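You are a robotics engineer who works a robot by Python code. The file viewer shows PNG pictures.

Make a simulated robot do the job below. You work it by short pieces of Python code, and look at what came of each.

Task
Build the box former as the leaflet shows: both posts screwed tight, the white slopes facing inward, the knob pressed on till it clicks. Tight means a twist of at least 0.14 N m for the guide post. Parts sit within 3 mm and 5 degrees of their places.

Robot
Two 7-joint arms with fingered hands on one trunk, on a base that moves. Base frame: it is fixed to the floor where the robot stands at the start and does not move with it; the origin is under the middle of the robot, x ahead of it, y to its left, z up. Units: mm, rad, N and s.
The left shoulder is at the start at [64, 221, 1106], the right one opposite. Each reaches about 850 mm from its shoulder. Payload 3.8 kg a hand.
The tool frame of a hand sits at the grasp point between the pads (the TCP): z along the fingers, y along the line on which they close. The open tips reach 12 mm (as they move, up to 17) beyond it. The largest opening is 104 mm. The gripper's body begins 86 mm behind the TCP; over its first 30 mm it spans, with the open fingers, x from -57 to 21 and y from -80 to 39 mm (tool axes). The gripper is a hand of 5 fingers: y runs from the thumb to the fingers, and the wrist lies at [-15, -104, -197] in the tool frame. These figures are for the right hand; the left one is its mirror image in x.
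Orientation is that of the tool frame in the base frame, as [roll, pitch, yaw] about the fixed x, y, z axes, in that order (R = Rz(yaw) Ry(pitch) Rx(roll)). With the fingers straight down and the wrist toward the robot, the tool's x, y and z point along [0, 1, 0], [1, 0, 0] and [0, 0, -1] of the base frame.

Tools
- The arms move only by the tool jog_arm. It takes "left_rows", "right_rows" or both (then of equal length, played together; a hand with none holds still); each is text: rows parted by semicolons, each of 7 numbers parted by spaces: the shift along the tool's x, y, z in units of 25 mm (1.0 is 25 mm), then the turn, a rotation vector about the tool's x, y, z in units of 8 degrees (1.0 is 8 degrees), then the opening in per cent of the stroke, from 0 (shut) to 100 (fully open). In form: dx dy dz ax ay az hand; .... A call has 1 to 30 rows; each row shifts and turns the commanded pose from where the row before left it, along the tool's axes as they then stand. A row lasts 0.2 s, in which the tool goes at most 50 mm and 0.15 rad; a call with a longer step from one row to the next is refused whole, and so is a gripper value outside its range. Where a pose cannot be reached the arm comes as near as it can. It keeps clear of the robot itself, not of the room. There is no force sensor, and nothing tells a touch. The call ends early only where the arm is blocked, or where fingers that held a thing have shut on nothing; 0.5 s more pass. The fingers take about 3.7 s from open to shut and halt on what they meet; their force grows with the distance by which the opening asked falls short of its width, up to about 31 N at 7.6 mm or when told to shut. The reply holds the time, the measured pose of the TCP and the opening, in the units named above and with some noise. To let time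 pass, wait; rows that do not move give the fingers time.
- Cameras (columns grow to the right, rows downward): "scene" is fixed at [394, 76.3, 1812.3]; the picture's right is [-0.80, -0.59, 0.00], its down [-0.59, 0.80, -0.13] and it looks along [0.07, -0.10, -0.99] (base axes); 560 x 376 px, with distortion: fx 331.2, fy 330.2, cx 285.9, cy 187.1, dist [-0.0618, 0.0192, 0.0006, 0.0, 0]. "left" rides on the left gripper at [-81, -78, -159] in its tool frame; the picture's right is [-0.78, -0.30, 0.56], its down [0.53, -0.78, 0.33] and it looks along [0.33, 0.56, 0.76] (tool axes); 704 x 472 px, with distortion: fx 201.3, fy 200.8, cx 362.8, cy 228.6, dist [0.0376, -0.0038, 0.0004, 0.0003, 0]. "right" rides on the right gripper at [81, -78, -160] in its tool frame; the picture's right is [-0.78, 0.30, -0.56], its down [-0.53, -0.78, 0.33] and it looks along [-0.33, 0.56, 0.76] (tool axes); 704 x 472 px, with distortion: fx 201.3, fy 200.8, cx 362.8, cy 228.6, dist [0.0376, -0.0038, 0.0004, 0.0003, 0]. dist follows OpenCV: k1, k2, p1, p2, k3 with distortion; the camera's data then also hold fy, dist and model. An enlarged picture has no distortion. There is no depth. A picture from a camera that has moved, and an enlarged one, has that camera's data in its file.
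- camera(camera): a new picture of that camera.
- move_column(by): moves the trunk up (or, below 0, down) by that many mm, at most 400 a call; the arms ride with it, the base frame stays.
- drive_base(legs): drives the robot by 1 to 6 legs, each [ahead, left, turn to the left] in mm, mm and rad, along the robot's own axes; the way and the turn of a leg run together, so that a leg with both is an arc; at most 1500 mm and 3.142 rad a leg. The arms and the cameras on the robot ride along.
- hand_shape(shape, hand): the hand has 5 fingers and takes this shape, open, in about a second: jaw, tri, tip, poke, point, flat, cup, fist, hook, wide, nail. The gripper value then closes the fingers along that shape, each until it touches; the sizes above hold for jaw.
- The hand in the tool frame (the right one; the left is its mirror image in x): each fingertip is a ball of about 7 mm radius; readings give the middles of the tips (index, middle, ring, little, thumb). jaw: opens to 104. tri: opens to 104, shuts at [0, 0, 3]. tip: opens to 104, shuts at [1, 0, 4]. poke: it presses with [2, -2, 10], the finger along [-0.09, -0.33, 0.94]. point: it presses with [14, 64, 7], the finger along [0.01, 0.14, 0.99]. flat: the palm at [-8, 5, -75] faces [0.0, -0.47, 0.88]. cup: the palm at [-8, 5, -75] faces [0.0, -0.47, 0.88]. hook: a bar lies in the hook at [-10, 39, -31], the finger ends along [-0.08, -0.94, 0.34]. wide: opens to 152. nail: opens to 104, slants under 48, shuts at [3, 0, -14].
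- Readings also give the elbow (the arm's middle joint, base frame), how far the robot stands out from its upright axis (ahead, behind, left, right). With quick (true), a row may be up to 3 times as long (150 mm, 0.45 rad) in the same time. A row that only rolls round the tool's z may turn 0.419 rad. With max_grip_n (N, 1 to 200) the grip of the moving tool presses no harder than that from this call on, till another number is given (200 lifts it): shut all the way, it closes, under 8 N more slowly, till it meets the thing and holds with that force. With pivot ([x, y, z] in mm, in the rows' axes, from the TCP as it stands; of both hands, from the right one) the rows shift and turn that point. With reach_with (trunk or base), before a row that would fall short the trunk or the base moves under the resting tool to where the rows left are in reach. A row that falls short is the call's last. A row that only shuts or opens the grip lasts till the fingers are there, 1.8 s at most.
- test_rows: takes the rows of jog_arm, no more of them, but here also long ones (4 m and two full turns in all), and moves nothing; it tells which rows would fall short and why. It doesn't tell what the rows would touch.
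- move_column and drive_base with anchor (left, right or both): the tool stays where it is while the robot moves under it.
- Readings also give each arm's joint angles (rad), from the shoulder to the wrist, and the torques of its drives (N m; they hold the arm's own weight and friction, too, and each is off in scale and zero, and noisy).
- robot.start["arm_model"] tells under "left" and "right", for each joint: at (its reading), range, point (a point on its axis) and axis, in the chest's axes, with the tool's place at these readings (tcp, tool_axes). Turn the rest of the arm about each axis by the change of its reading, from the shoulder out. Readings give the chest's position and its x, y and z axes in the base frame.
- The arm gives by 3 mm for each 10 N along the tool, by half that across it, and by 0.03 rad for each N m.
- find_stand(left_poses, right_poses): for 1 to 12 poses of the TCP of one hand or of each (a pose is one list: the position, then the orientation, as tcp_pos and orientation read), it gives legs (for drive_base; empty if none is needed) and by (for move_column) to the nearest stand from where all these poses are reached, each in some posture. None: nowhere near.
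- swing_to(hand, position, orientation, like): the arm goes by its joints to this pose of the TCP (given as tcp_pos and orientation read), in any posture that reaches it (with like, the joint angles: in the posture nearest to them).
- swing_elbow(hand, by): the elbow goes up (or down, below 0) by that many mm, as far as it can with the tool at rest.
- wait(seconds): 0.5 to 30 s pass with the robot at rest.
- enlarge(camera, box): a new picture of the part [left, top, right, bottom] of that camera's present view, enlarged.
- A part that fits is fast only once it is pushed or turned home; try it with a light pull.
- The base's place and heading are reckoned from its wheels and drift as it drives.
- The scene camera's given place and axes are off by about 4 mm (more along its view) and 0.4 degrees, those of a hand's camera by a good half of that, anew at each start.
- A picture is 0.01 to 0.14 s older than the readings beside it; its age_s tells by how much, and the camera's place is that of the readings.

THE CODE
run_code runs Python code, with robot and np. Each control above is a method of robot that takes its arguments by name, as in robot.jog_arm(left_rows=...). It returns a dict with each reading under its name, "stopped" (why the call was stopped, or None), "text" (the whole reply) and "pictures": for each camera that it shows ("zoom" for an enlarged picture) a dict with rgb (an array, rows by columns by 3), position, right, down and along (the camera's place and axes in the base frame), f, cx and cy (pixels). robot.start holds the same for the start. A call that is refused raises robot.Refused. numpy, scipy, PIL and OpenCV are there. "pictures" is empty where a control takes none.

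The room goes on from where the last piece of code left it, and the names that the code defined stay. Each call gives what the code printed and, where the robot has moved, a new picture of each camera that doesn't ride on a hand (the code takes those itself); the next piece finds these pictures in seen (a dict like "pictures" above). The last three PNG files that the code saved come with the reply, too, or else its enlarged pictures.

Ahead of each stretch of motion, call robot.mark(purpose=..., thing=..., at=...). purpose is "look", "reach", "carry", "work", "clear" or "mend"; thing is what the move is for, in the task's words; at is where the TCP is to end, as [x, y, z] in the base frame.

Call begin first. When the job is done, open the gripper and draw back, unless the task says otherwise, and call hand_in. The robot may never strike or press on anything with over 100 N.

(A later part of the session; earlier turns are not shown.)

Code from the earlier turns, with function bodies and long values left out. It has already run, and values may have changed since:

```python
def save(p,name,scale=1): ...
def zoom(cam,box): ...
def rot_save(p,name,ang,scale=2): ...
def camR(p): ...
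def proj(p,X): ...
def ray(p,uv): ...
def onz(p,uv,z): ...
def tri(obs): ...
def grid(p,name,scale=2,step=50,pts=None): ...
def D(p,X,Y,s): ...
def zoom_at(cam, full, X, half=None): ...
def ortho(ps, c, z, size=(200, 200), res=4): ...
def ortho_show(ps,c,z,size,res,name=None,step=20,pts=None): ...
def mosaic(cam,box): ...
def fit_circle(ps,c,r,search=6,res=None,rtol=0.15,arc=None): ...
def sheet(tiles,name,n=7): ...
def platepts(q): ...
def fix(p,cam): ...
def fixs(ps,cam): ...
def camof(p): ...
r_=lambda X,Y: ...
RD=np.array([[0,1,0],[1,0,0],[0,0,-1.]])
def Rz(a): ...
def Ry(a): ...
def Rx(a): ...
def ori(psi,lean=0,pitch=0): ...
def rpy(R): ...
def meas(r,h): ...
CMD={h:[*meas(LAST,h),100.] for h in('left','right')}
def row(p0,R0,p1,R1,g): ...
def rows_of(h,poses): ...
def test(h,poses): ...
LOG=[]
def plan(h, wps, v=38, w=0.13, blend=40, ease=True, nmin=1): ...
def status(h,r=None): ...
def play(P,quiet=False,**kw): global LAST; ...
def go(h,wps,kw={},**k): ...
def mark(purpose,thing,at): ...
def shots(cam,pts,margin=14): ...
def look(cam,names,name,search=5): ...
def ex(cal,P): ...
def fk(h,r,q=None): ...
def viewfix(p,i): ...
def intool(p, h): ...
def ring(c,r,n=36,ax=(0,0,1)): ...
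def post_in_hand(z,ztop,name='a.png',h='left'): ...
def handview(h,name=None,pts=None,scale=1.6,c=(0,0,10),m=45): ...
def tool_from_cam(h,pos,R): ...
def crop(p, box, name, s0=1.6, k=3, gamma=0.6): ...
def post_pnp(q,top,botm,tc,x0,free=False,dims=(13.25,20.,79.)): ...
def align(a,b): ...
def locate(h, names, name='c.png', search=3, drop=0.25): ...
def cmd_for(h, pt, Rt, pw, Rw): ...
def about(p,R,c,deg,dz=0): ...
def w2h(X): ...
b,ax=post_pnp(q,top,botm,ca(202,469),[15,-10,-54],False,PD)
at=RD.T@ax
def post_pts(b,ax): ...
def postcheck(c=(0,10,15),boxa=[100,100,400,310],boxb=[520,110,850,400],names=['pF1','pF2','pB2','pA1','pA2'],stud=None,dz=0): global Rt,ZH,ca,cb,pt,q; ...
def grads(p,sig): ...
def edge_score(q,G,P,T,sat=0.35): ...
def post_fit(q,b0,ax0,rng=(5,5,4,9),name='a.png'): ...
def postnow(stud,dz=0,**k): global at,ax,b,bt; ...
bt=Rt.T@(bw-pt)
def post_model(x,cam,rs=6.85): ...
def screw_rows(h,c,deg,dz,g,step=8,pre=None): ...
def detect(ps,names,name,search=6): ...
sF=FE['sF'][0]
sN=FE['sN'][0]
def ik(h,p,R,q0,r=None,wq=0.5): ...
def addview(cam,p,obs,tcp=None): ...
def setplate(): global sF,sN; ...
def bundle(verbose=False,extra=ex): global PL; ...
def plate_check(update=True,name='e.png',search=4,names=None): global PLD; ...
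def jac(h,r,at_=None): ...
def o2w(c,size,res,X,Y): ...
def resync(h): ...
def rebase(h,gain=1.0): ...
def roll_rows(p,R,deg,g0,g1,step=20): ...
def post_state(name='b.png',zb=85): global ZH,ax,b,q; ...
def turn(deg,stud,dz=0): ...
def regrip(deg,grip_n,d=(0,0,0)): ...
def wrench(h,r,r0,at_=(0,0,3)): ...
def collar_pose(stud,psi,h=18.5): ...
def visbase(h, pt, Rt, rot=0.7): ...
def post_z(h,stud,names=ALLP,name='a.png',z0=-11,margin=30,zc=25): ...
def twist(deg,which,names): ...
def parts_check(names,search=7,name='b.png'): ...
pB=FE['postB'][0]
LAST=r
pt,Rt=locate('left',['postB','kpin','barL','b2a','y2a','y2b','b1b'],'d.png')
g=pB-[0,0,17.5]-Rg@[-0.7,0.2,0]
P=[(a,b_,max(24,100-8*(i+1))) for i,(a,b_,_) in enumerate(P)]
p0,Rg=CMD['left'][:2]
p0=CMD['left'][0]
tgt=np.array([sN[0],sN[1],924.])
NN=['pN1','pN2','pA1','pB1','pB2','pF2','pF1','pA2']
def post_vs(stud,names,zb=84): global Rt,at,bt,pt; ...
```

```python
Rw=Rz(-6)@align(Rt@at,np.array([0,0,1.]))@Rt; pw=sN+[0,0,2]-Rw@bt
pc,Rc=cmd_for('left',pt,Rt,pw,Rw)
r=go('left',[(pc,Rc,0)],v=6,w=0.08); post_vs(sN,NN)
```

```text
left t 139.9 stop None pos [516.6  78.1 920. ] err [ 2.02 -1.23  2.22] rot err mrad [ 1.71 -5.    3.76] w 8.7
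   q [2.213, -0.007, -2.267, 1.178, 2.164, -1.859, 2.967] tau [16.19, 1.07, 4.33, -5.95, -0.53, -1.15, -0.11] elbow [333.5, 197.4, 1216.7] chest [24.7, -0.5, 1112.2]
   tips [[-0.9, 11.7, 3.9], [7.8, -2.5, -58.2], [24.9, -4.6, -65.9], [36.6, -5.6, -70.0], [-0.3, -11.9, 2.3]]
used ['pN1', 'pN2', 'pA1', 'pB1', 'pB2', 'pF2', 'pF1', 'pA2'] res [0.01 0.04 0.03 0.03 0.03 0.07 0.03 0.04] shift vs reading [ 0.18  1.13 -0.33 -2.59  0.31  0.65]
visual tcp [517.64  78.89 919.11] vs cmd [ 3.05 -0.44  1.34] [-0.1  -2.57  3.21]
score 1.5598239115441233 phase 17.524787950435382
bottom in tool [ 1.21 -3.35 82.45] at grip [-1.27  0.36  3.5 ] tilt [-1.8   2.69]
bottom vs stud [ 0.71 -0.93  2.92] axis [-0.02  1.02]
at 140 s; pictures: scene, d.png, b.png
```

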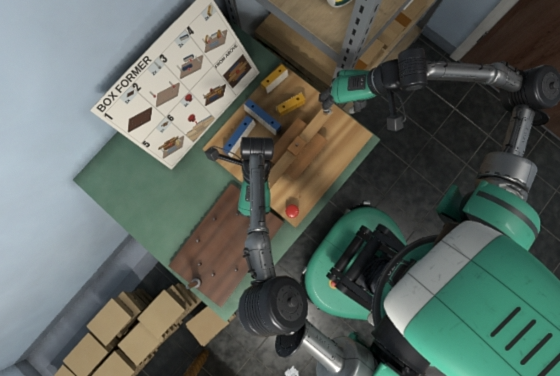

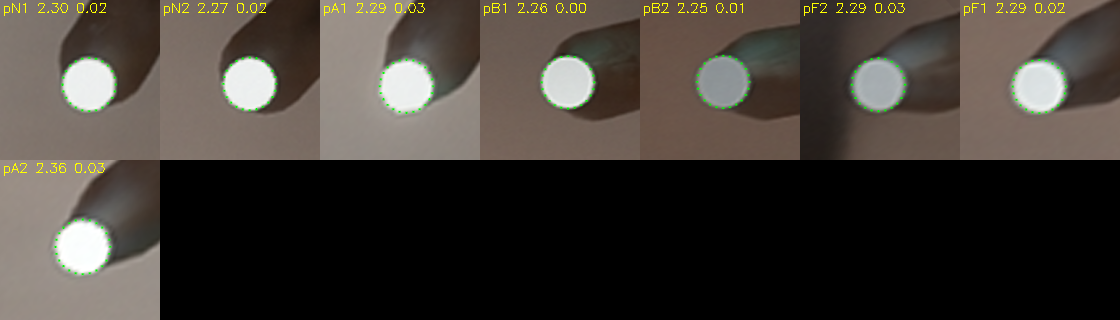

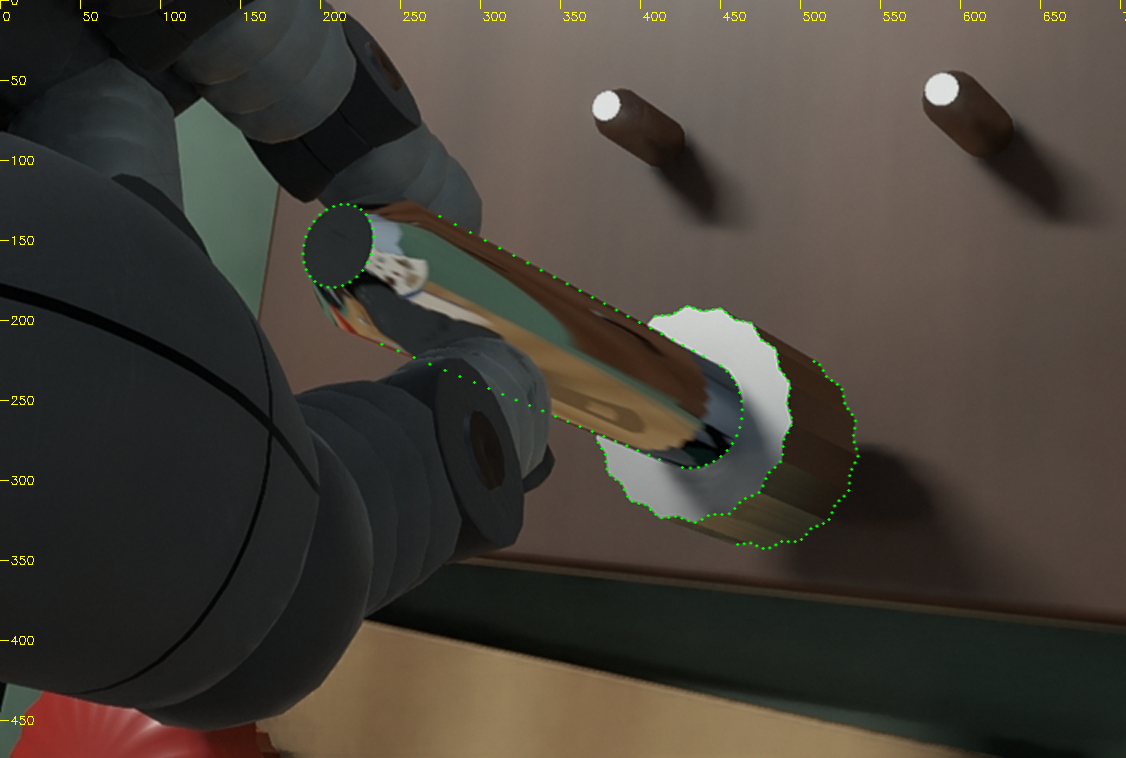

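```python
p0,Rc=CMD['left'][:2]; d=np.array([-0.7,0.9,0])
r=play({'left':[(p0+d*k-[0,0,z_],Rc,0) for z_,k in((1,1),(3,1),(5.5,1),(8,1),(10.5,.8),(12.5,.6))]}); post_vs(sN,NN,83)
```

```text
left t 141.4 stop None pos [515.1  78.5 907.8] err [ 0.94 -1.37  2.52] rot err mrad [ 7.44 -2.96  3.91] w 8.8
   q [2.194, -0.007, -2.272, 1.187, 2.154, -1.841, 2.979] tau [14.14, 1.2, 3.1, -4.0, -0.49, -1.02, -0.05] elbow [334.2, 195.0, 1210.3] chest [24.4, -1.0, 1112.3]
   tips [[-0.8, 9.7, 3.8], [7.8, -2.5, -58.2], [24.9, -4.6, -65.9], [36.6, -5.6, -70.0], [-0.1, -13.1, 2.4]]
used ['pN1', 'pN2', 'pA1', 'pB1', 'pB2', 'pF2', 'pF1', 'pA2'] res [0.03 0.01 0.04 0.04 0.01 0.03 0.01 0.02] shift vs reading [ 1.7   0.76  0.18 -1.33 -0.78  0.46]
visual tcp [516.68  79.19 907.46] vs cmd [ 2.51 -0.69  2.18] [ 6.94 -1.58  4.37]
score 1.5590296572104365 phase 15.641356946600496
bottom in tool [ 0.99 -3.28 82.32] at grip [-1.56 -0.85  3.5 ] tilt [-1.85  1.77]
bottom vs stud [-0.17  0.12 -8.59] axis [ 0.53 -0.16]
at 141 s; pictures: scene, d.png, b.png
```

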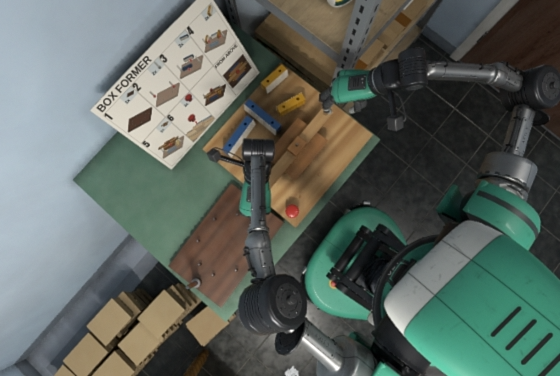

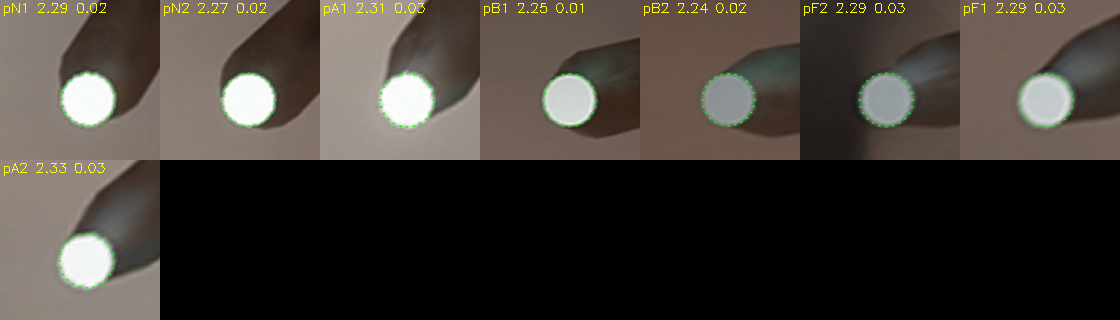

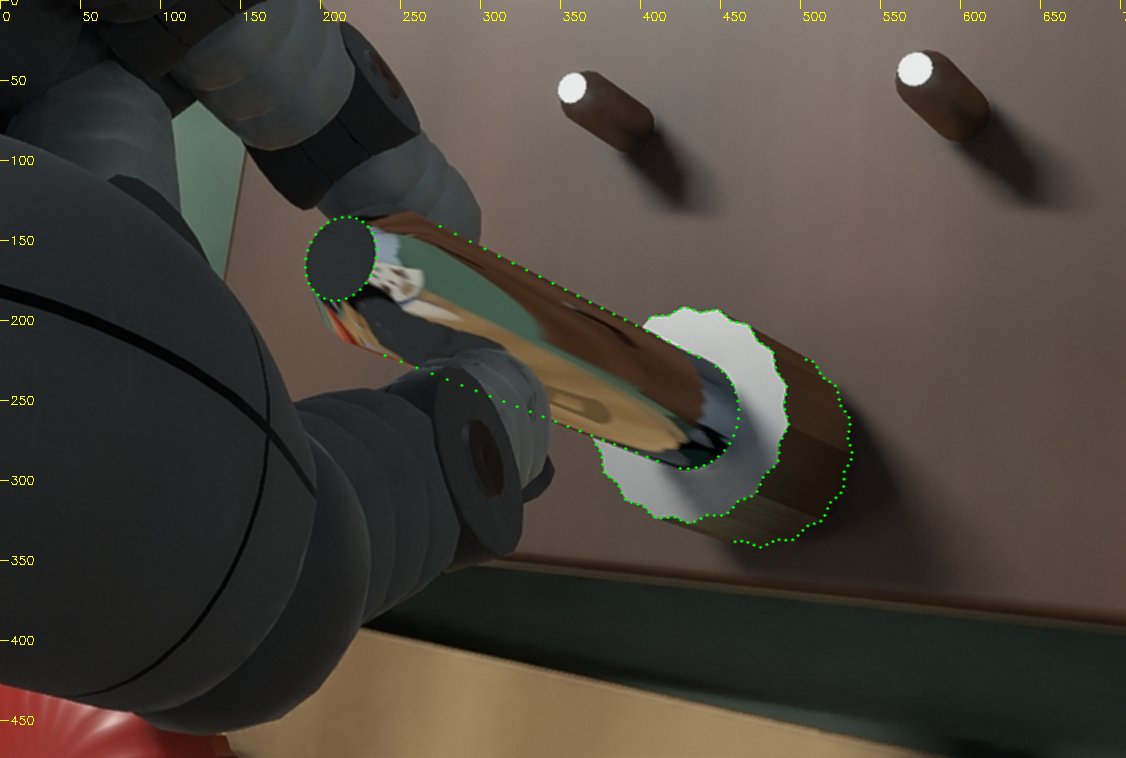

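```python
import inspect
status('left'); status('right'); print(CMD)
plate_check(name='e.png')
post_state('b.png')
from PIL import Image
Image.fromarray(robot.camera(camera='scene')['pictures']['scene']['rgb']).resize((1120,752)).save('s.png')
```

```text
left t 141.4 stop None pos [515.1  78.5 907.8] err [ 0.94 -1.37  2.52] rot err mrad [ 7.44 -2.96  3.91] w 8.8
   q [2.194, -0.007, -2.272, 1.187, 2.154, -1.841, 2.979] tau [14.14, 1.2, 3.1, -4.0, -0.49, -1.02, -0.05] elbow [334.2, 195.0, 1210.3] chest [24.4, -1.0, 1112.3]
   tips [[-0.8, 9.7, 3.8], [7.8, -2.5, -58.2], [24.9, -4.6, -65.9], [36.6, -5.6, -70.0], [-0.1, -13.1, 2.4]]
right t 141.4 stop None pos [ 466.7 -245.5 1029. ] err [-1.14 -1.3  -0.52] rot err mrad [ 1.89  0.72 -0.08] w 40.9
   q [1.866, 1.403, -1.297, 2.129, 1.644, -1.248, 0.243] tau [8.37, -0.92, 7.4, -1.05, -0.15, 0.75, 0.01] elbow [140.8, -503.1, 1121.6] chest [24.4, -1.0, 1112.3]
   tips [[9.4, 27.3, 4.8], [-8.0, 27.9, 4.1], [-25.3, -6.8, -54.7], [-36.7, -8.4, -62.0], [0.3, -27.7, 3.1]]
{'left': [array([514.16,  79.87, 905.28]), array([[-0.87, -0.48,  0.  ],
       [-0.48,  0.87,  0.04],
       [-0.02,  0.03, -1.  ]]), 0], 'right': [array([ 467.84, -244.2 , 1029.52]), array([[-0.5 ,  0.87,  0.  ],
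       [ 0.87,  0.5 ,  0.  ],
       [-0.  ,  0.  , -1.  ]]), 40.0]}
plate moved [-0.15  0.25] deg -0.05 ['pF1', 'pF2', 'pB2', 'pB1', 'pA2', 'pN1', 'pN2'] max res 0.15
score 1.5707430077096276 phase 15.633133365728511
bottom in tool [ 0.98 -3.29 82.28] at grip [-1.57 -0.86  3.5 ] tilt [-1.85  1.76]
at 141 s; pictures: e.png, b.png, s.png
```

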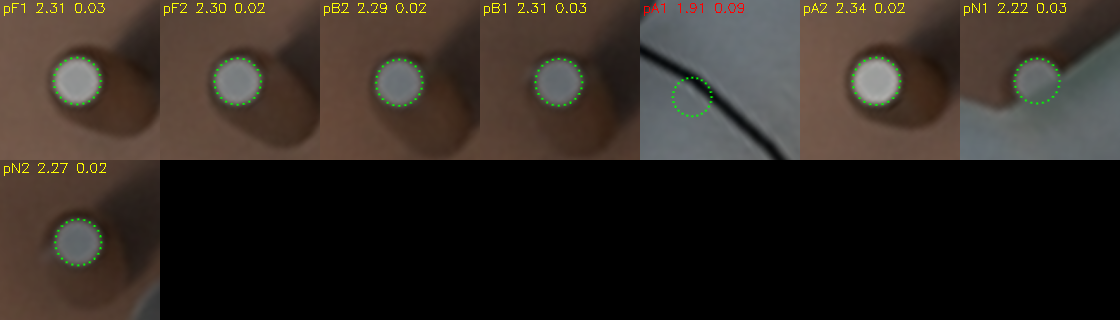

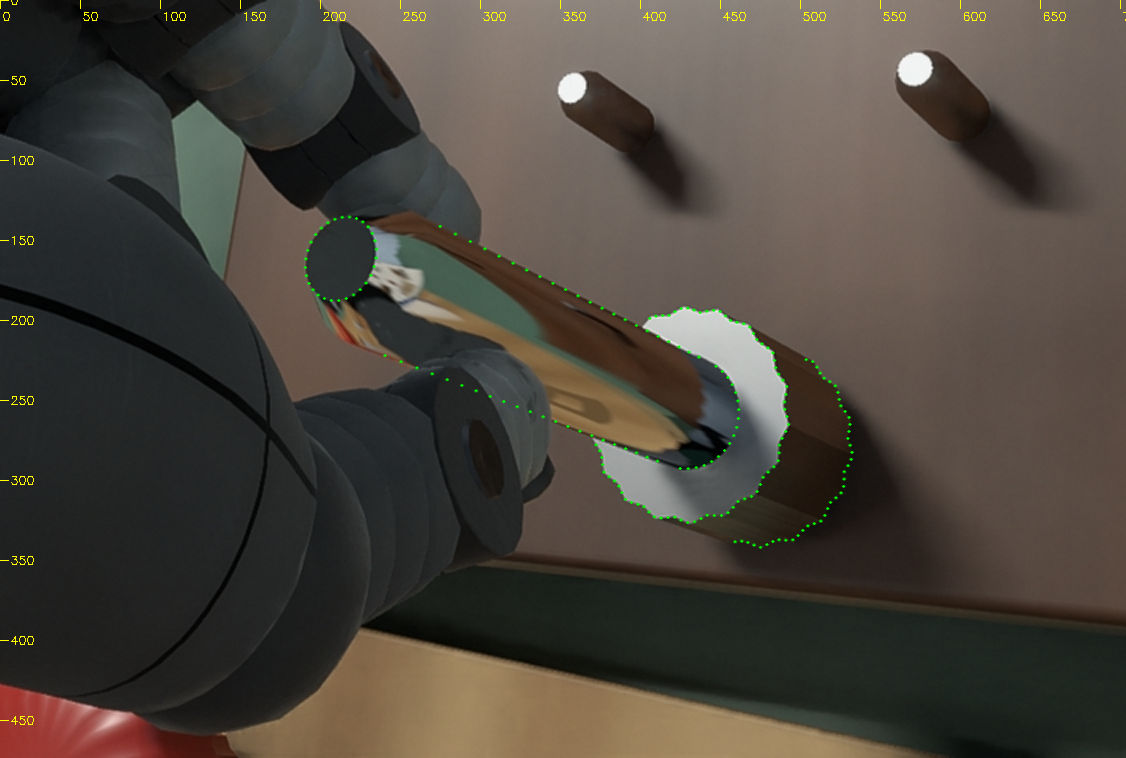

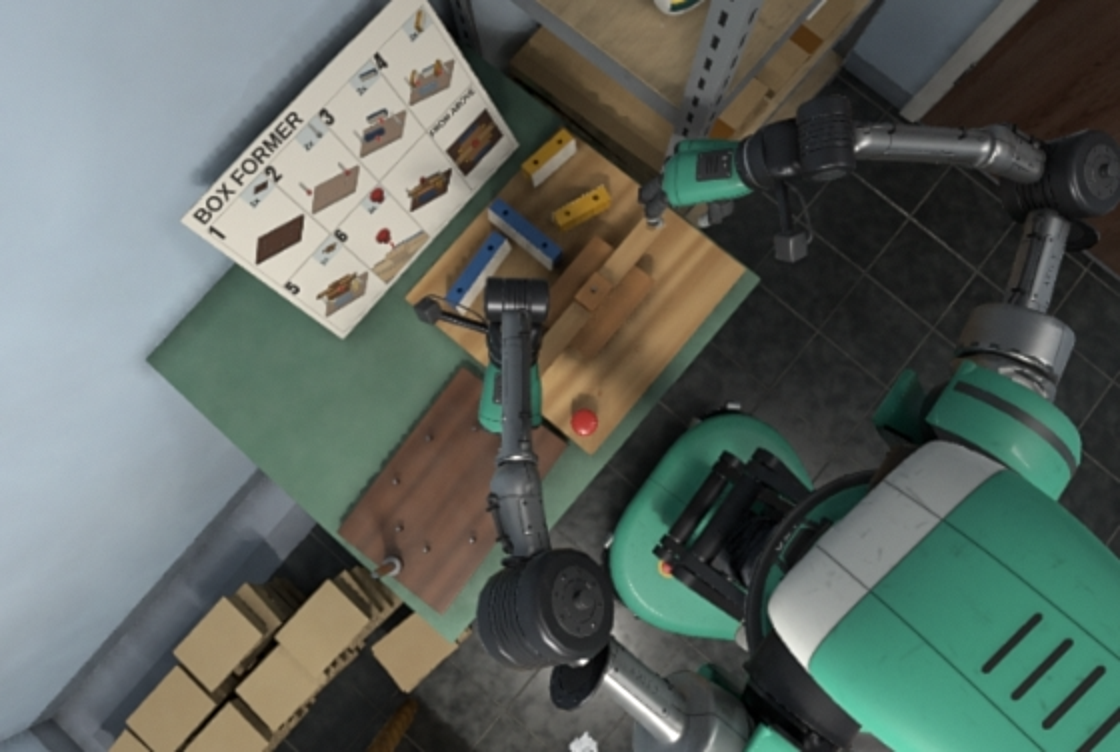

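```python
def psi_of(R): 
    M=R@RD.T; return np.degrees(np.arctan2(M[1,0]-M[0,1],M[0,0]+M[1,1]))
for i,(c,r) in enumerate(LOG[-36:]):
    p,R=meas(r,'left')
    print(i,r['time'],'cmd',c['left'][0].round(1),'psi %.0f'%psi_of(c['left'][1]),'z',c['left'][1][:,2].round(3),'g',c['left'][2],'| err',(p-c['left'][0]).round(1),'w',r['left_width'],r['stopped'])
print(sF,sN)
post_vs(sN,NN,zb=82)
```

```text
0 41.5 cmd [576.7 377.7 882.9] psi -150 z [ 0.37 -0.11 -0.92] g 36 | err [-1.   0.5  1.8] w 37.7 None
1 43.4 cmd [576.7 377.7 882.9] psi -150 z [ 0.37 -0.11 -0.92] g 36 | err [-1.   0.5  1.8] w 36.8 None
2 46.0 cmd [561.  368.4 954.6] psi -150 z [ 0.37 -0.11 -0.92] g 100 | err [  9.8   7.6 -71.1] w 38.6 stopped in row 1 (right hand): the held thing left the tool; the commanded pose is now the measured one
3 48.1 cmd [570.8 376.  883.5] psi -151 z [ 0.37 -0.1  -0.93] g 100 | err [-0.2  0.3  1.6] w 39.8 None
4 49.8 cmd [549.1 365.9 883.5] psi -151 z [ 0.37 -0.1  -0.93] g 100 | err [ 4.5  5.8 -0.5] w 39.4 None
5 51.1 cmd [550.  364.1 871.5] psi -151 z [ 0.37 -0.1  -0.93] g 100 | err [2.3 7.1 8.5] w 38.6 None
6 52.2 cmd [557.4 374.4 883. ] psi -151 z [ 0.37 -0.1  -0.93] g 100 | err [-0.5  0.3  1.7] w 39.8 None
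7 55.5 cmd [549.4 370.4 959. ] psi -151 z [ 0.37 -0.1  -0.93] g 100.0 | err [ 3.4  1.1 -3.3] w 58.7 None
8 61.5 cmd [526.  355.9 946. ] psi 115 z [ 0.  0. -1.] g 28.0 | err [-0.4 -1.4  0. ] w 28.6 None
9 63.5 cmd [525.6 357.2 909.5] psi 115 z [ 0.  0. -1.] g 0 | err [ 0.6 -1.  -0.3] w 14.6 None
10 67.4 cmd [526.1 357.7 909. ] psi -15 z [ 0.  0. -1.] g 0 | err [0.8 0.3 1.9] w 12.5 None
11 71.8 cmd [526.1 357.  908.7] psi -165 z [ 0.  0. -1.] g 0 | err [ 1.5 -2.2  0.1] w 12.5 None
12 77.7 cmd [526.1 357.  908.7] psi 120 z [ 0.  0. -1.] g 0 | err [ 2.2 -1.5  2.4] w 16.1 None
13 82.1 cmd [526.8 357.7 908.2] psi -30 z [ 0.  0. -1.] g 0 | err [ 1.8 -1.9  2.7] w 14.3 None
14 83.8 cmd [527.  357.3 908.2] psi -80 z [ 0.  0. -1.] g 0 | err [ 1.6 -1.7  2.5] w 14.2 None
15 86.7 cmd [526.6 356.7 908.2] psi -165 z [ 0.  0. -1.] g 0 | err [ 0.9 -1.1  2.5] w 13.6 None
16 93.3 cmd [526.1 356.7 906.2] psi 120 z [ 0.  0. -1.] g 0 | err [-0.3 -1.4  3.9] w 12.0 None
17 96.2 cmd [526.3 357.4 906.2] psi 30 z [ 0.  0. -1.] g 0 | err [0.1 0.7 2. ] w 11.6 None
18 98.7 cmd [526.9 357.4 906.2] psi -40 z [ 0.  0. -1.] g 0 | err [ 2.5 -0.2  2.1] w 11.6 None
19 100.5 cmd [527.1 357.  906.2] psi -90 z [ 0.  0. -1.] g 0 | err [ 3.4 -1.2  2.1] w 11.6 None
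20 102.8 cmd [526.8 356.5 906.2] psi -160 z [ 0.  0. -1.] g 0 | err [ 3.  -5.   1.1] w 12.1 None
21 105.0 cmd [525.  361.2 906.2] psi -160 z [ 0.  0. -1.] g 0 | err [ 5.8  1.3 -0.8] w 4.0 stopped in row 5 (left hand): the held thing left the tool; the commanded pose is now the measured one
22 107.1 cmd [532.2 367.3 953.4] psi -160 z [ 0.01  0.   -1.  ] g 50 | err [-2.2 -0.1 -1.3] w 50.9 None
23 112.0 cmd [515.2 355.2 951.8] psi 0 z [ 0.   -0.41 -0.91] g 40.0 | err [-1.2  2.1 -1.1] w 40.6 None
24 114.4 cmd [515.5 355.  840.9] psi 0 z [ 0.   -0.41 -0.91] g 36.0 | err [-0.2 -1.2  1.4] w 38.0 None
25 116.3 cmd [516.3 355.  838.3] psi 0 z [ 0.   -0.41 -0.91] g 0 | err [-0.8 -2.2  1.4] w 17.7 None
26 117.6 cmd [516.6 355.1 838.3] psi -12 z [-0.09 -0.4  -0.91] g 0 | err [1.5 0.5 0.5] w 15.6 None
27 118.7 cmd [517.  355.2 838.3] psi -24 z [-0.17 -0.37 -0.91] g 0 | err [ 0.2 -1.9  0.4] w 15.7 None
28 120.2 cmd [517.  355.2 838.3] psi -24 z [-0.17 -0.37 -0.91] g 34 | err [-0.2 -1.7  0.3] w 35.4 None
29 124.2 cmd [ 420.9 -118.1  953.5] psi -25 z [ 0.  0. -1.] g 38.0 | err [ 1.9 -4.1  0.6] w 38.4 None
30 131.8 cmd [ 420.8 -118.   891. ] psi -25 z [-0.  0. -1.] g 24 | err [ 1.3 -1.6  1.9] w 21.3 None
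31 133.2 cmd [ 420.1 -117.7  891. ] psi -25 z [-0.  0. -1.] g 0 | err [-0.4 -2.   1.4] w 7.9 None
32 134.3 cmd [ 420.1 -117.7  913. ] psi -25 z [-0.  0. -1.] g 0 | err [-0.7 -0.2  2.3] w 7.9 None
33 139.0 cmd [517.9  79.5 924. ] psi 125 z [ 0.  0. -1.] g 0.0 | err [ 1.1 -2.4  1.4] w 8.8 None
34 139.9 cmd [514.6  79.3 917.8] psi 119 z [ 0.    0.04 -1.  ] g 0.0 | err [ 2.  -1.2  2.2] w 8.7 None
35 141.4 cmd [514.2  79.9 905.3] psi 119 z [ 0.    0.04 -1.  ] g 0 | err [ 0.9 -1.4  2.5] w 8.8 None
[516.24 353.71 833.68] [517.64  79.72 833.68]
used ['pN1', 'pN2', 'pA1', 'pB1', 'pB2', 'pF2', 'pF1', 'pA2'] res [0.03 0.01 0.04 0.04 0.01 0.03 0.01 0.02] shift vs reading [ 1.45  1.01  0.19 -1.35 -0.76 -0.34]
visual tcp [516.42  79.44 907.47] vs cmd [ 2.26 -0.43  2.19] [ 6.92 -1.56  3.57]
score 1.5694676206252047 phase 15.635253898352538
bottom in tool [ 0.99 -3.28 82.32] at grip [-1.56 -0.84  3.5 ] tilt [-1.85  1.77]
bottom vs stud [-0.16  0.12 -8.59] axis [ 0.53 -0.16]
at 141 s; pictures: d.png, b.png
```

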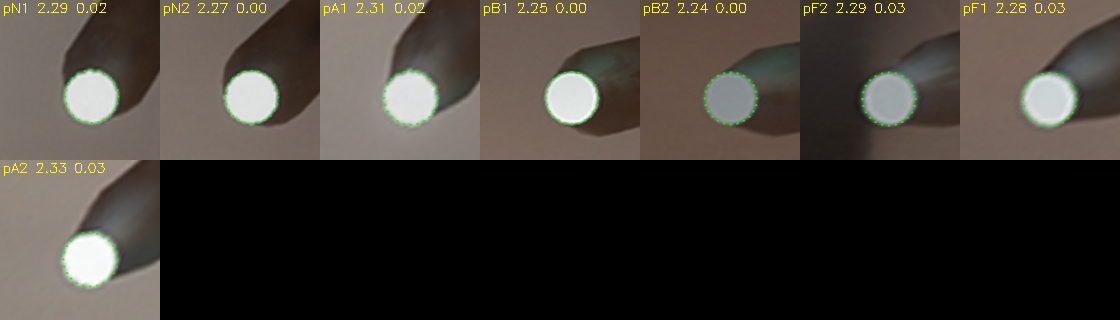

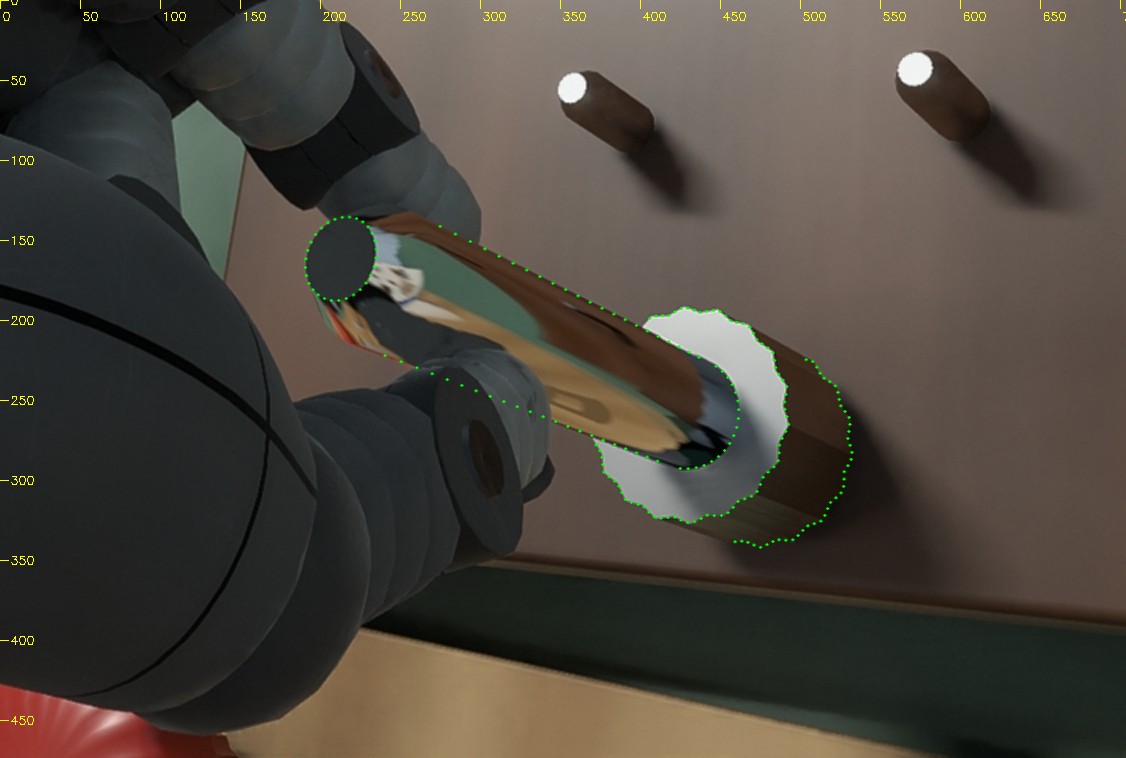

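```python
A_=dict(LAST)
cF=CMD['left'][0]+CMD['left'][1]@[-1.56,-0.85,3.5]+[-0.4,0,0]
P=screw_rows('left',cF,-150,-0.5,0,step=8.4,pre=np.array([-0.4,0,-1.5]))
mark('work','guide post',P[-1][0]); r=play({'left':P})
plate_check(name='e.png',search=6); post_vs(sN,NN,zb=82); wrench('left',LAST,A_)
```

```text
left t 145.8 stop None pos [517.6  80.9 907. ] err [ 0.58 -0.14  3.72] rot err mrad [ 6.46 -6.31 -3.37] w 7.4
   q [2.293, 0.81, -2.173, 2.051, 1.292, -0.698, 0.86] tau [10.75, -2.14, 6.16, -1.39, -0.15, 1.06, -0.11] elbow [263.2, 415.8, 1201.4] chest [24.5, -0.4, 1112.0]
   tips [[-0.8, 11.3, 4.3], [7.8, -2.5, -58.2], [24.9, -4.6, -65.9], [36.6, -5.6, -70.0], [-1.0, -12.2, 3.1]]
plate moved [-0.04  0.01] deg -0.03 ['pF1', 'pF2', 'pB2', 'pB1', 'pA2'] max res 0.10
used ['pN1', 'pN2', 'pA1', 'pB1', 'pB2', 'pF2'] res [0.02 0.02 0.02 0.01 0.03 0.02] shift vs reading [-0.6  -0.25 -0.42  0.26  0.13  0.59]
visual tcp [517.21  81.48 907.2 ] vs cmd [0.19 0.43 3.93] [ 6.69 -6.12 -1.17]
score 1.2316184385305657 phase 1.8321231430741804
bottom in tool [-0.18 -1.56 82.61] at grip [-1.74  0.71  3.5 ] tilt [-1.13  1.65]
bottom vs stud [ 0.18  0.09 -9.08] axis [-0.51 -0.22]
on hand, tool axes: F [ 9.71 -9.13 -3.98] M [-0.48 -0.21 -0.46] | 4-dof F [ 8.77 -7.1  -3.88] Mz(world) 0.556 res [-2.11  0.46  1.04 -0.08 -0.04 -0.24 -0.  ]
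at 146 s; pictures: scene, e.png, d.png, b.png
```

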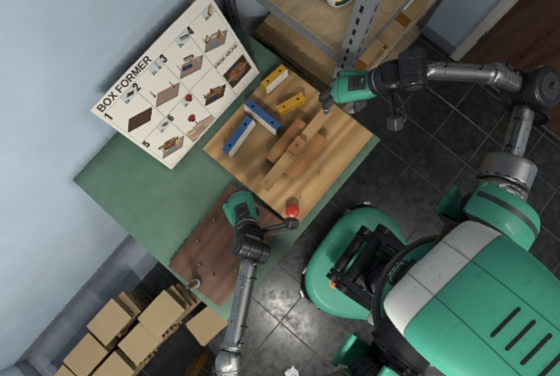

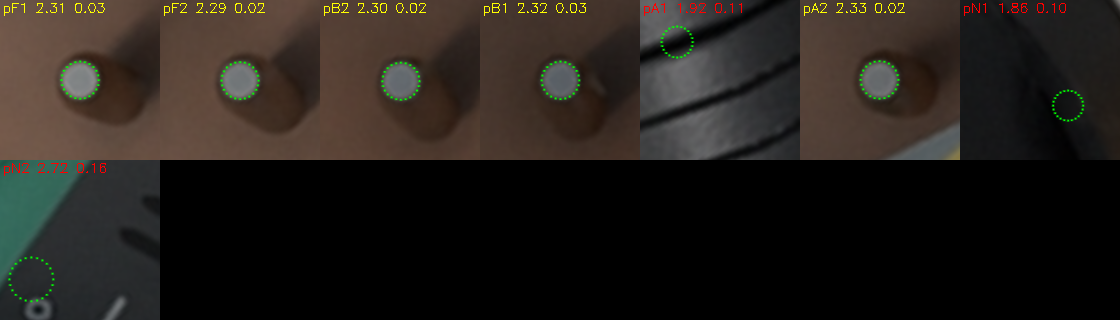

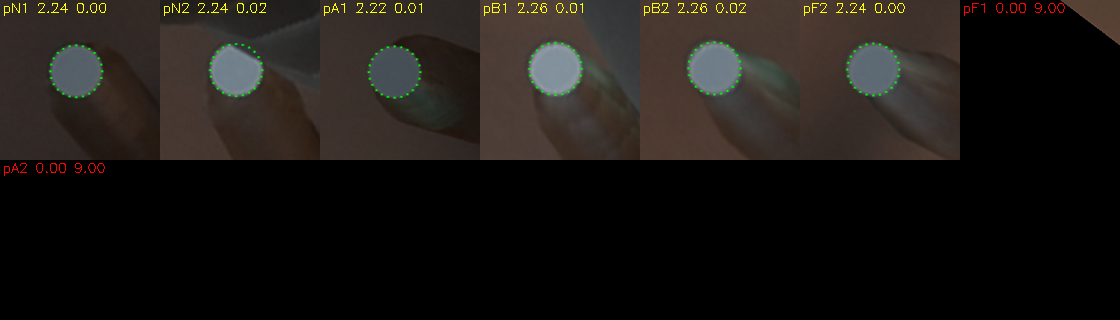

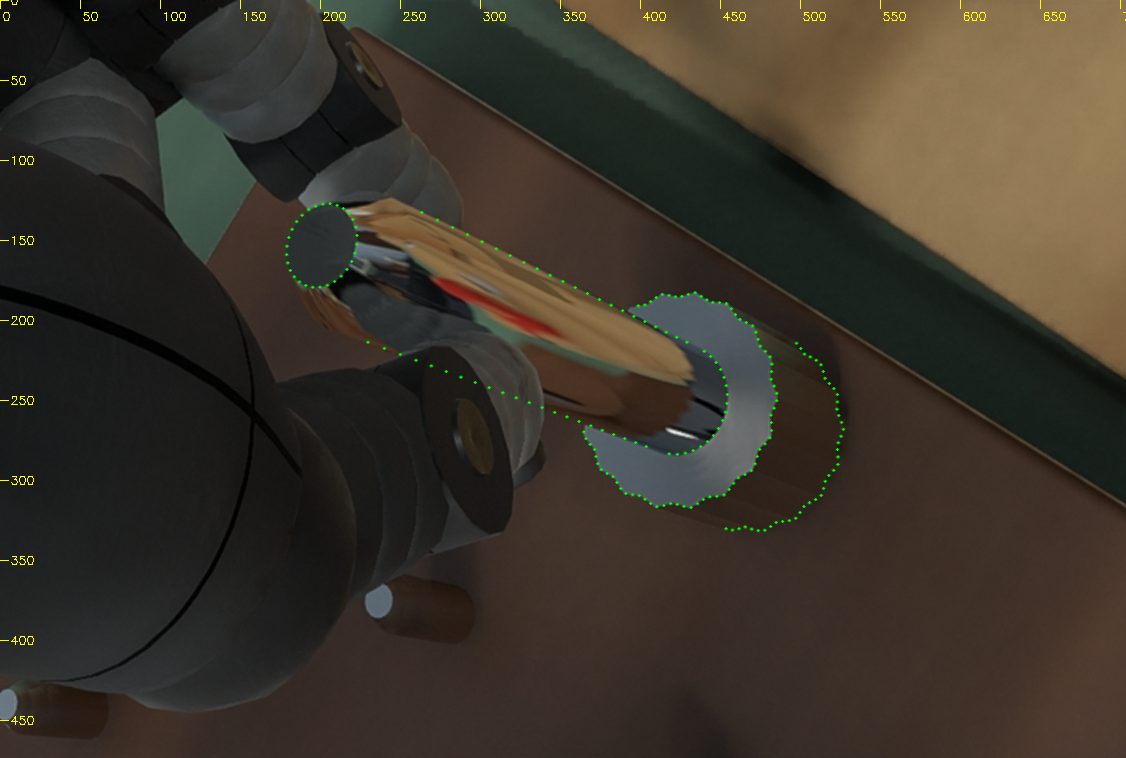

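```python
cF=CMD['left'][0]+CMD['left'][1]@[-1.4,0,3.5]+[0.2,0.1,0]
P=screw_rows('left',cF,-137,-0.2,0,step=8.4,pre=np.array([0.2,0.1,0.3]))
print(test('left',P)[:300])
mark('work','guide post',P[-1][0]); r=play({'left':P})
plate_check(name='e.png',search=6); post_vs(sN,NN,zb=82)
```

```text
every row is in reach
left fingertips at the last pose, as now bent (base frame): [[506.0, 76.0, 901.0], [523.0, 69.0, 963.0], [530.0, 53.0, 970.0], [532.0, 41.0, 974.0], [529.0, 81.0, 902.0]]
left t 150.0 stop None pos [518.4  77.3 907.7] err [ 1.42 -1.11  4.32] rot err mrad [ 5.49 -0.82 -1.35] w 8.4
   q [1.819, 0.236, -1.71, 0.915, 2.222, -1.943, -2.169] tau [16.3, -0.19, 4.6, -1.5, 0.04, -1.42, -0.05] elbow [354.5, 262.7, 1117.1] chest [24.6, -1.0, 1112.4]
   tips [[-0.8, 11.3, 4.3], [7.8, -2.5, -58.2], [24.9, -4.6, -65.9], [36.6, -5.6, -70.0], [-1.0, -12.2, 3.1]]
plate moved [ 0.02 -0.01] deg 0.04 ['pF2', 'pB2', 'pA1', 'pA2', 'pN1', 'pN2'] max res 0.11
used ['pN1', 'pN2', 'pA1', 'pB1', 'pB2', 'pF1', 'pA2'] res [0.   0.02 0.01 0.01 0.02 0.02 0.01] shift vs reading [ 0.77  2.45 -0.08 -0.24 -0.26  0.83]
visual tcp [518.74  78.82 906.46] vs cmd [1.76 0.42 3.08] [ 4.32  1.17 -0.73]
score 1.4844712805161309 phase 3.0467003482867474
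bottom in tool [ 0.97 -1.75 82.  ] at grip [-1.64  0.19  3.5 ] tilt [-1.9   1.41]
bottom vs stud [-0.04 -0.01 -9.23] axis [0.36 0.54]
at 150 s; pictures: scene, e.png, d.png, b.png
```

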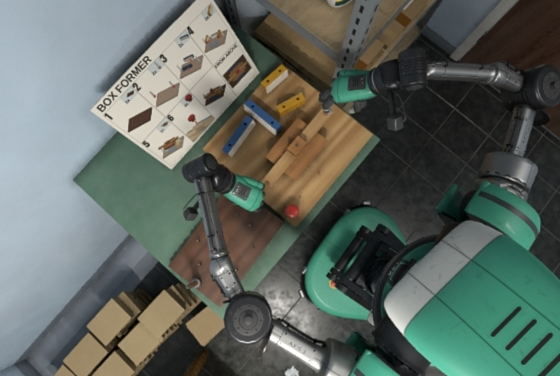

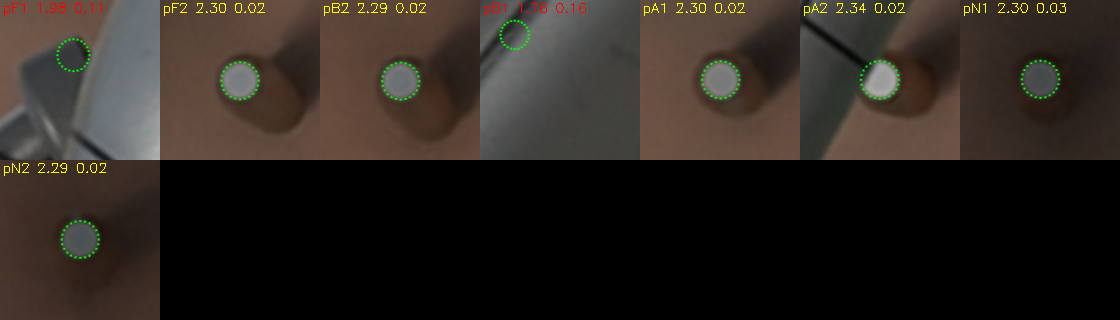

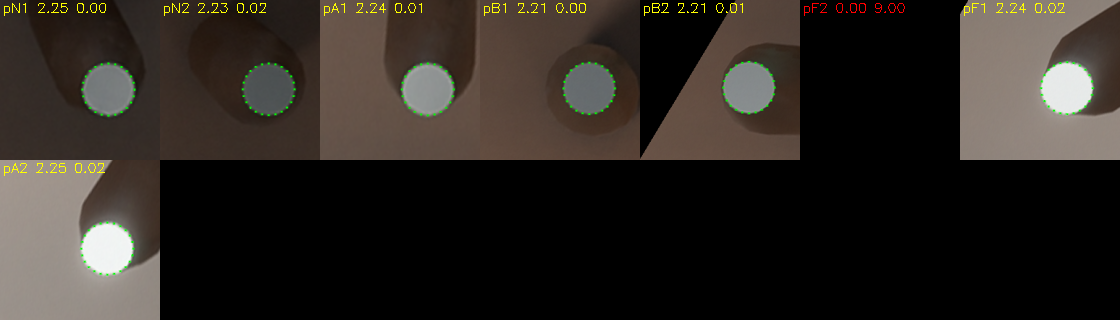

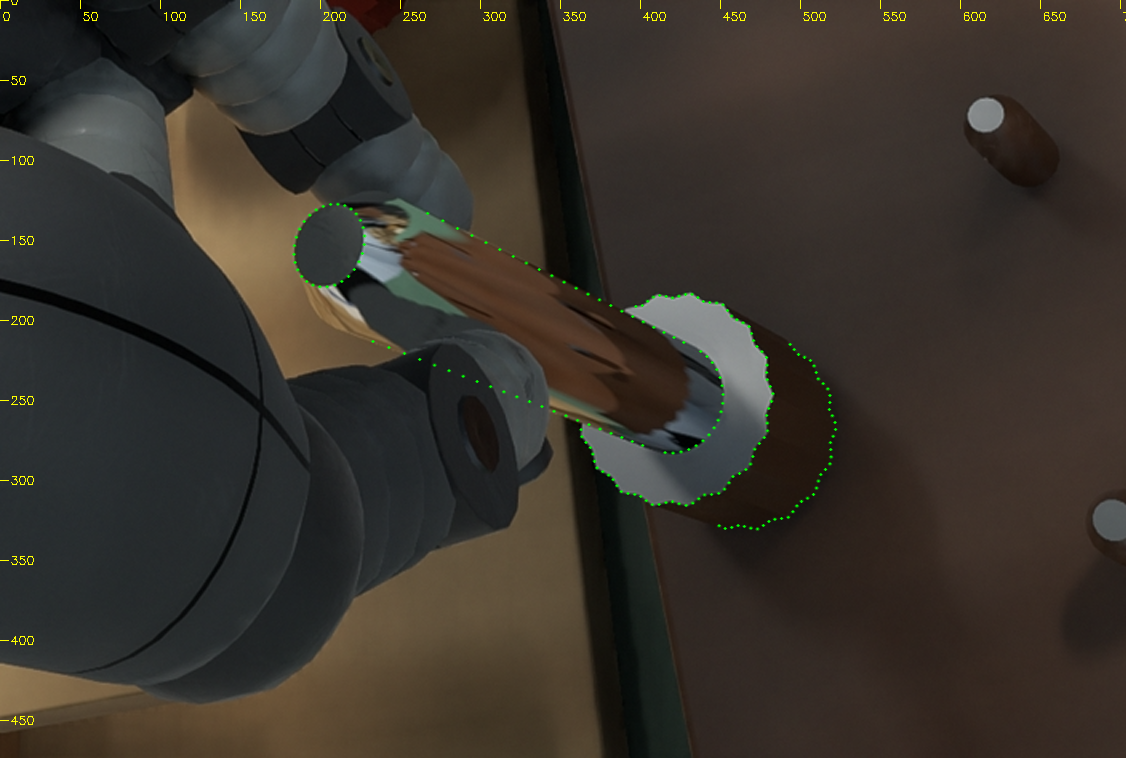

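```python
post_z('left',sN,NN,name='a.png',z0=-9.5,zc=40,margin=32)
Image.fromarray(robot.camera(camera='right')['pictures']['right']['rgb']).save('b.png')
```

```text
used ['pN1', 'pN2', 'pA1', 'pB1', 'pB2', 'pF1', 'pA2'] res [0.01 0.02 0.   0.01 0.02 0.03 0.01] shift vs reading [ 0.77  2.45 -0.08 -0.24 -0.25  0.84]
visual tcp [518.74  78.82 906.46] vs cmd [1.76 0.42 3.09] [ 4.31  1.18 -0.72]
DEPTH on axis [-0.02  0.02 -9.47] tilt [0.36 0.57] score 1.51 PHASE vs plate 16.7
at 150 s; pictures: a.png, b.png
```

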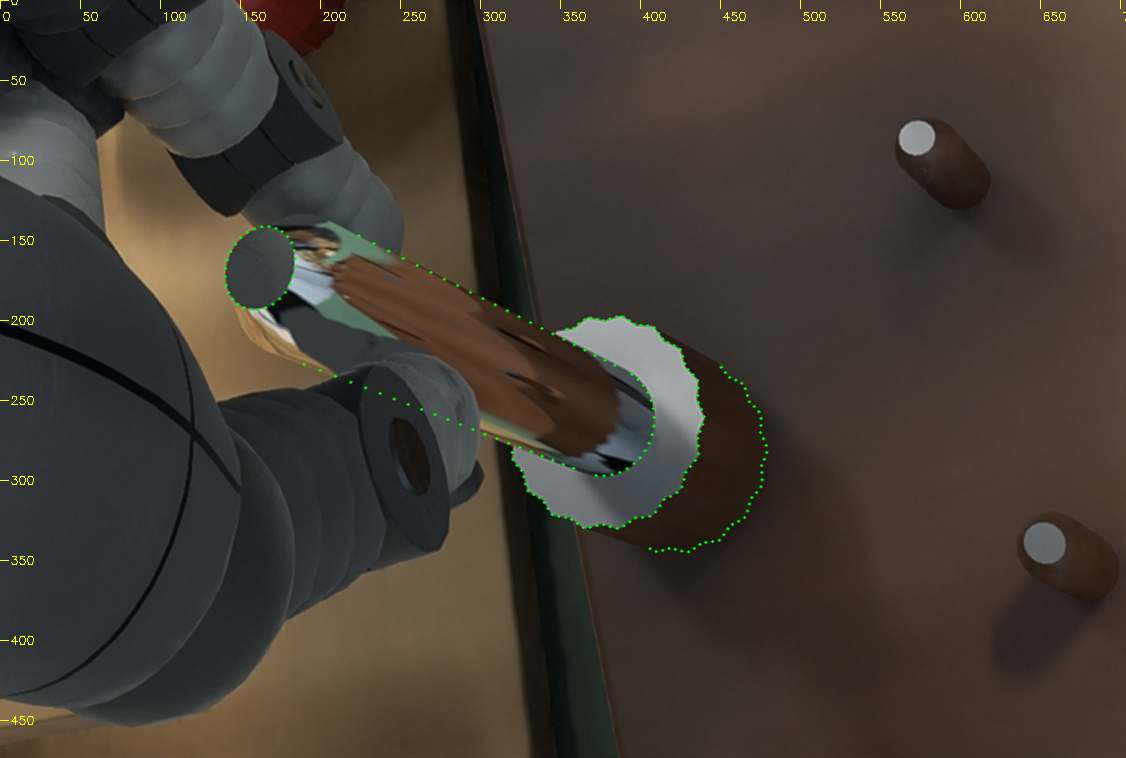

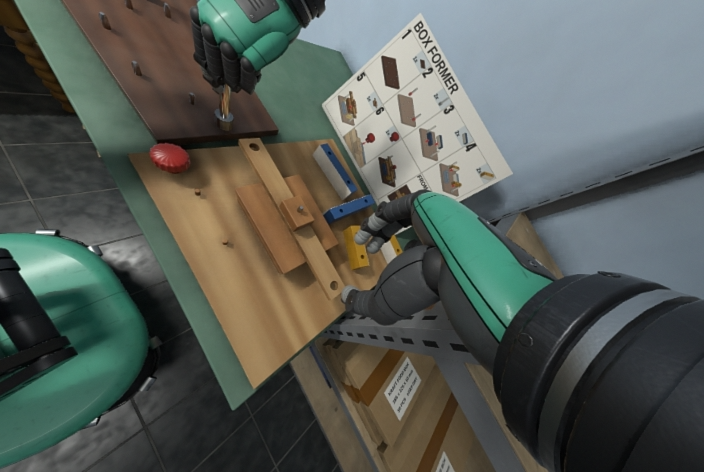

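```python
def rollback(psi_to,p_to):
    p,R=CMD['left'][:2]; ps=psi_of(R)
    if ps>psi_to-60: ps-=360
    P=[(p,R,27),(p_to,ori(ps+6),31)]; Q=roll_rows(p_to,ori(ps+6),psi_to-3-ps-6,0,0,step=16); n=len(Q)
    P+=[(a,b_,min(36,31+4*(i+1),27+4*(n-1-i))) for i,(a,b_,_) in enumerate(Q)]
    return P
p_to=np.r_[sN[:2],904.5]-[1.6,-0.3,0]
P=rollback(117,p_to); print(len(P),test('left',P)[:200])
mark('work','guide post',p_to); r=play({'left':P})
post_vs(sN,NN,zb=82)
```

```text
21 every row is in reach
left fingertips at the last pose, as now bent (base frame): [[513.0, 89.0, 902.0], [510.0, 74.0, 964.0], [495.0, 64.0, 972.0], [484.0, 59.0, 976.0], [522.0, 68.0, 903.0]]
left t 155.7 stop None pos [516.7  78.  908.2] err [ 0.67 -2.02  3.7 ] rot err mrad [ 3.99 -2.61 -6.28] w 28.1
   q [2.077, 0.11, -2.047, 1.241, 1.916, -1.923, 2.969] tau [16.33, 0.67, 5.24, -3.37, -0.42, -0.7, -0.21] elbow [345.7, 226.7, 1186.6] chest [25.4, 0.6, 1112.9]
   tips [[-1.3, 20.9, 4.5], [8.8, -3.3, -47.5], [25.5, -6.4, -54.1], [36.3, -8.6, -62.1], [-0.9, -21.1, 2.3]]
used ['pN1', 'pN2', 'pA1', 'pB1', 'pB2', 'pF2', 'pF1', 'pA2'] res [0.01 0.02 0.05 0.01 0.01 0.03 0.02 0.02] shift vs reading [ 1.32  1.34 -0.28 -0.4  -0.25  1.53]
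visual tcp [518.16  80.16 907.01] vs cmd [2.14 0.14 2.51] [ 5.12 -1.44 -4.11]
score 1.6432034874944057 phase 16.87295753878002
bottom in tool [ 1.05 -0.48 82.73] at grip [ 0.25 -0.58  3.5 ] tilt [-0.58 -0.08]
bottom vs stud [-0.11  0.01 -9.4 ] axis [ 0.48 -0.13]
at 156 s; pictures: scene, d.png, b.png
```

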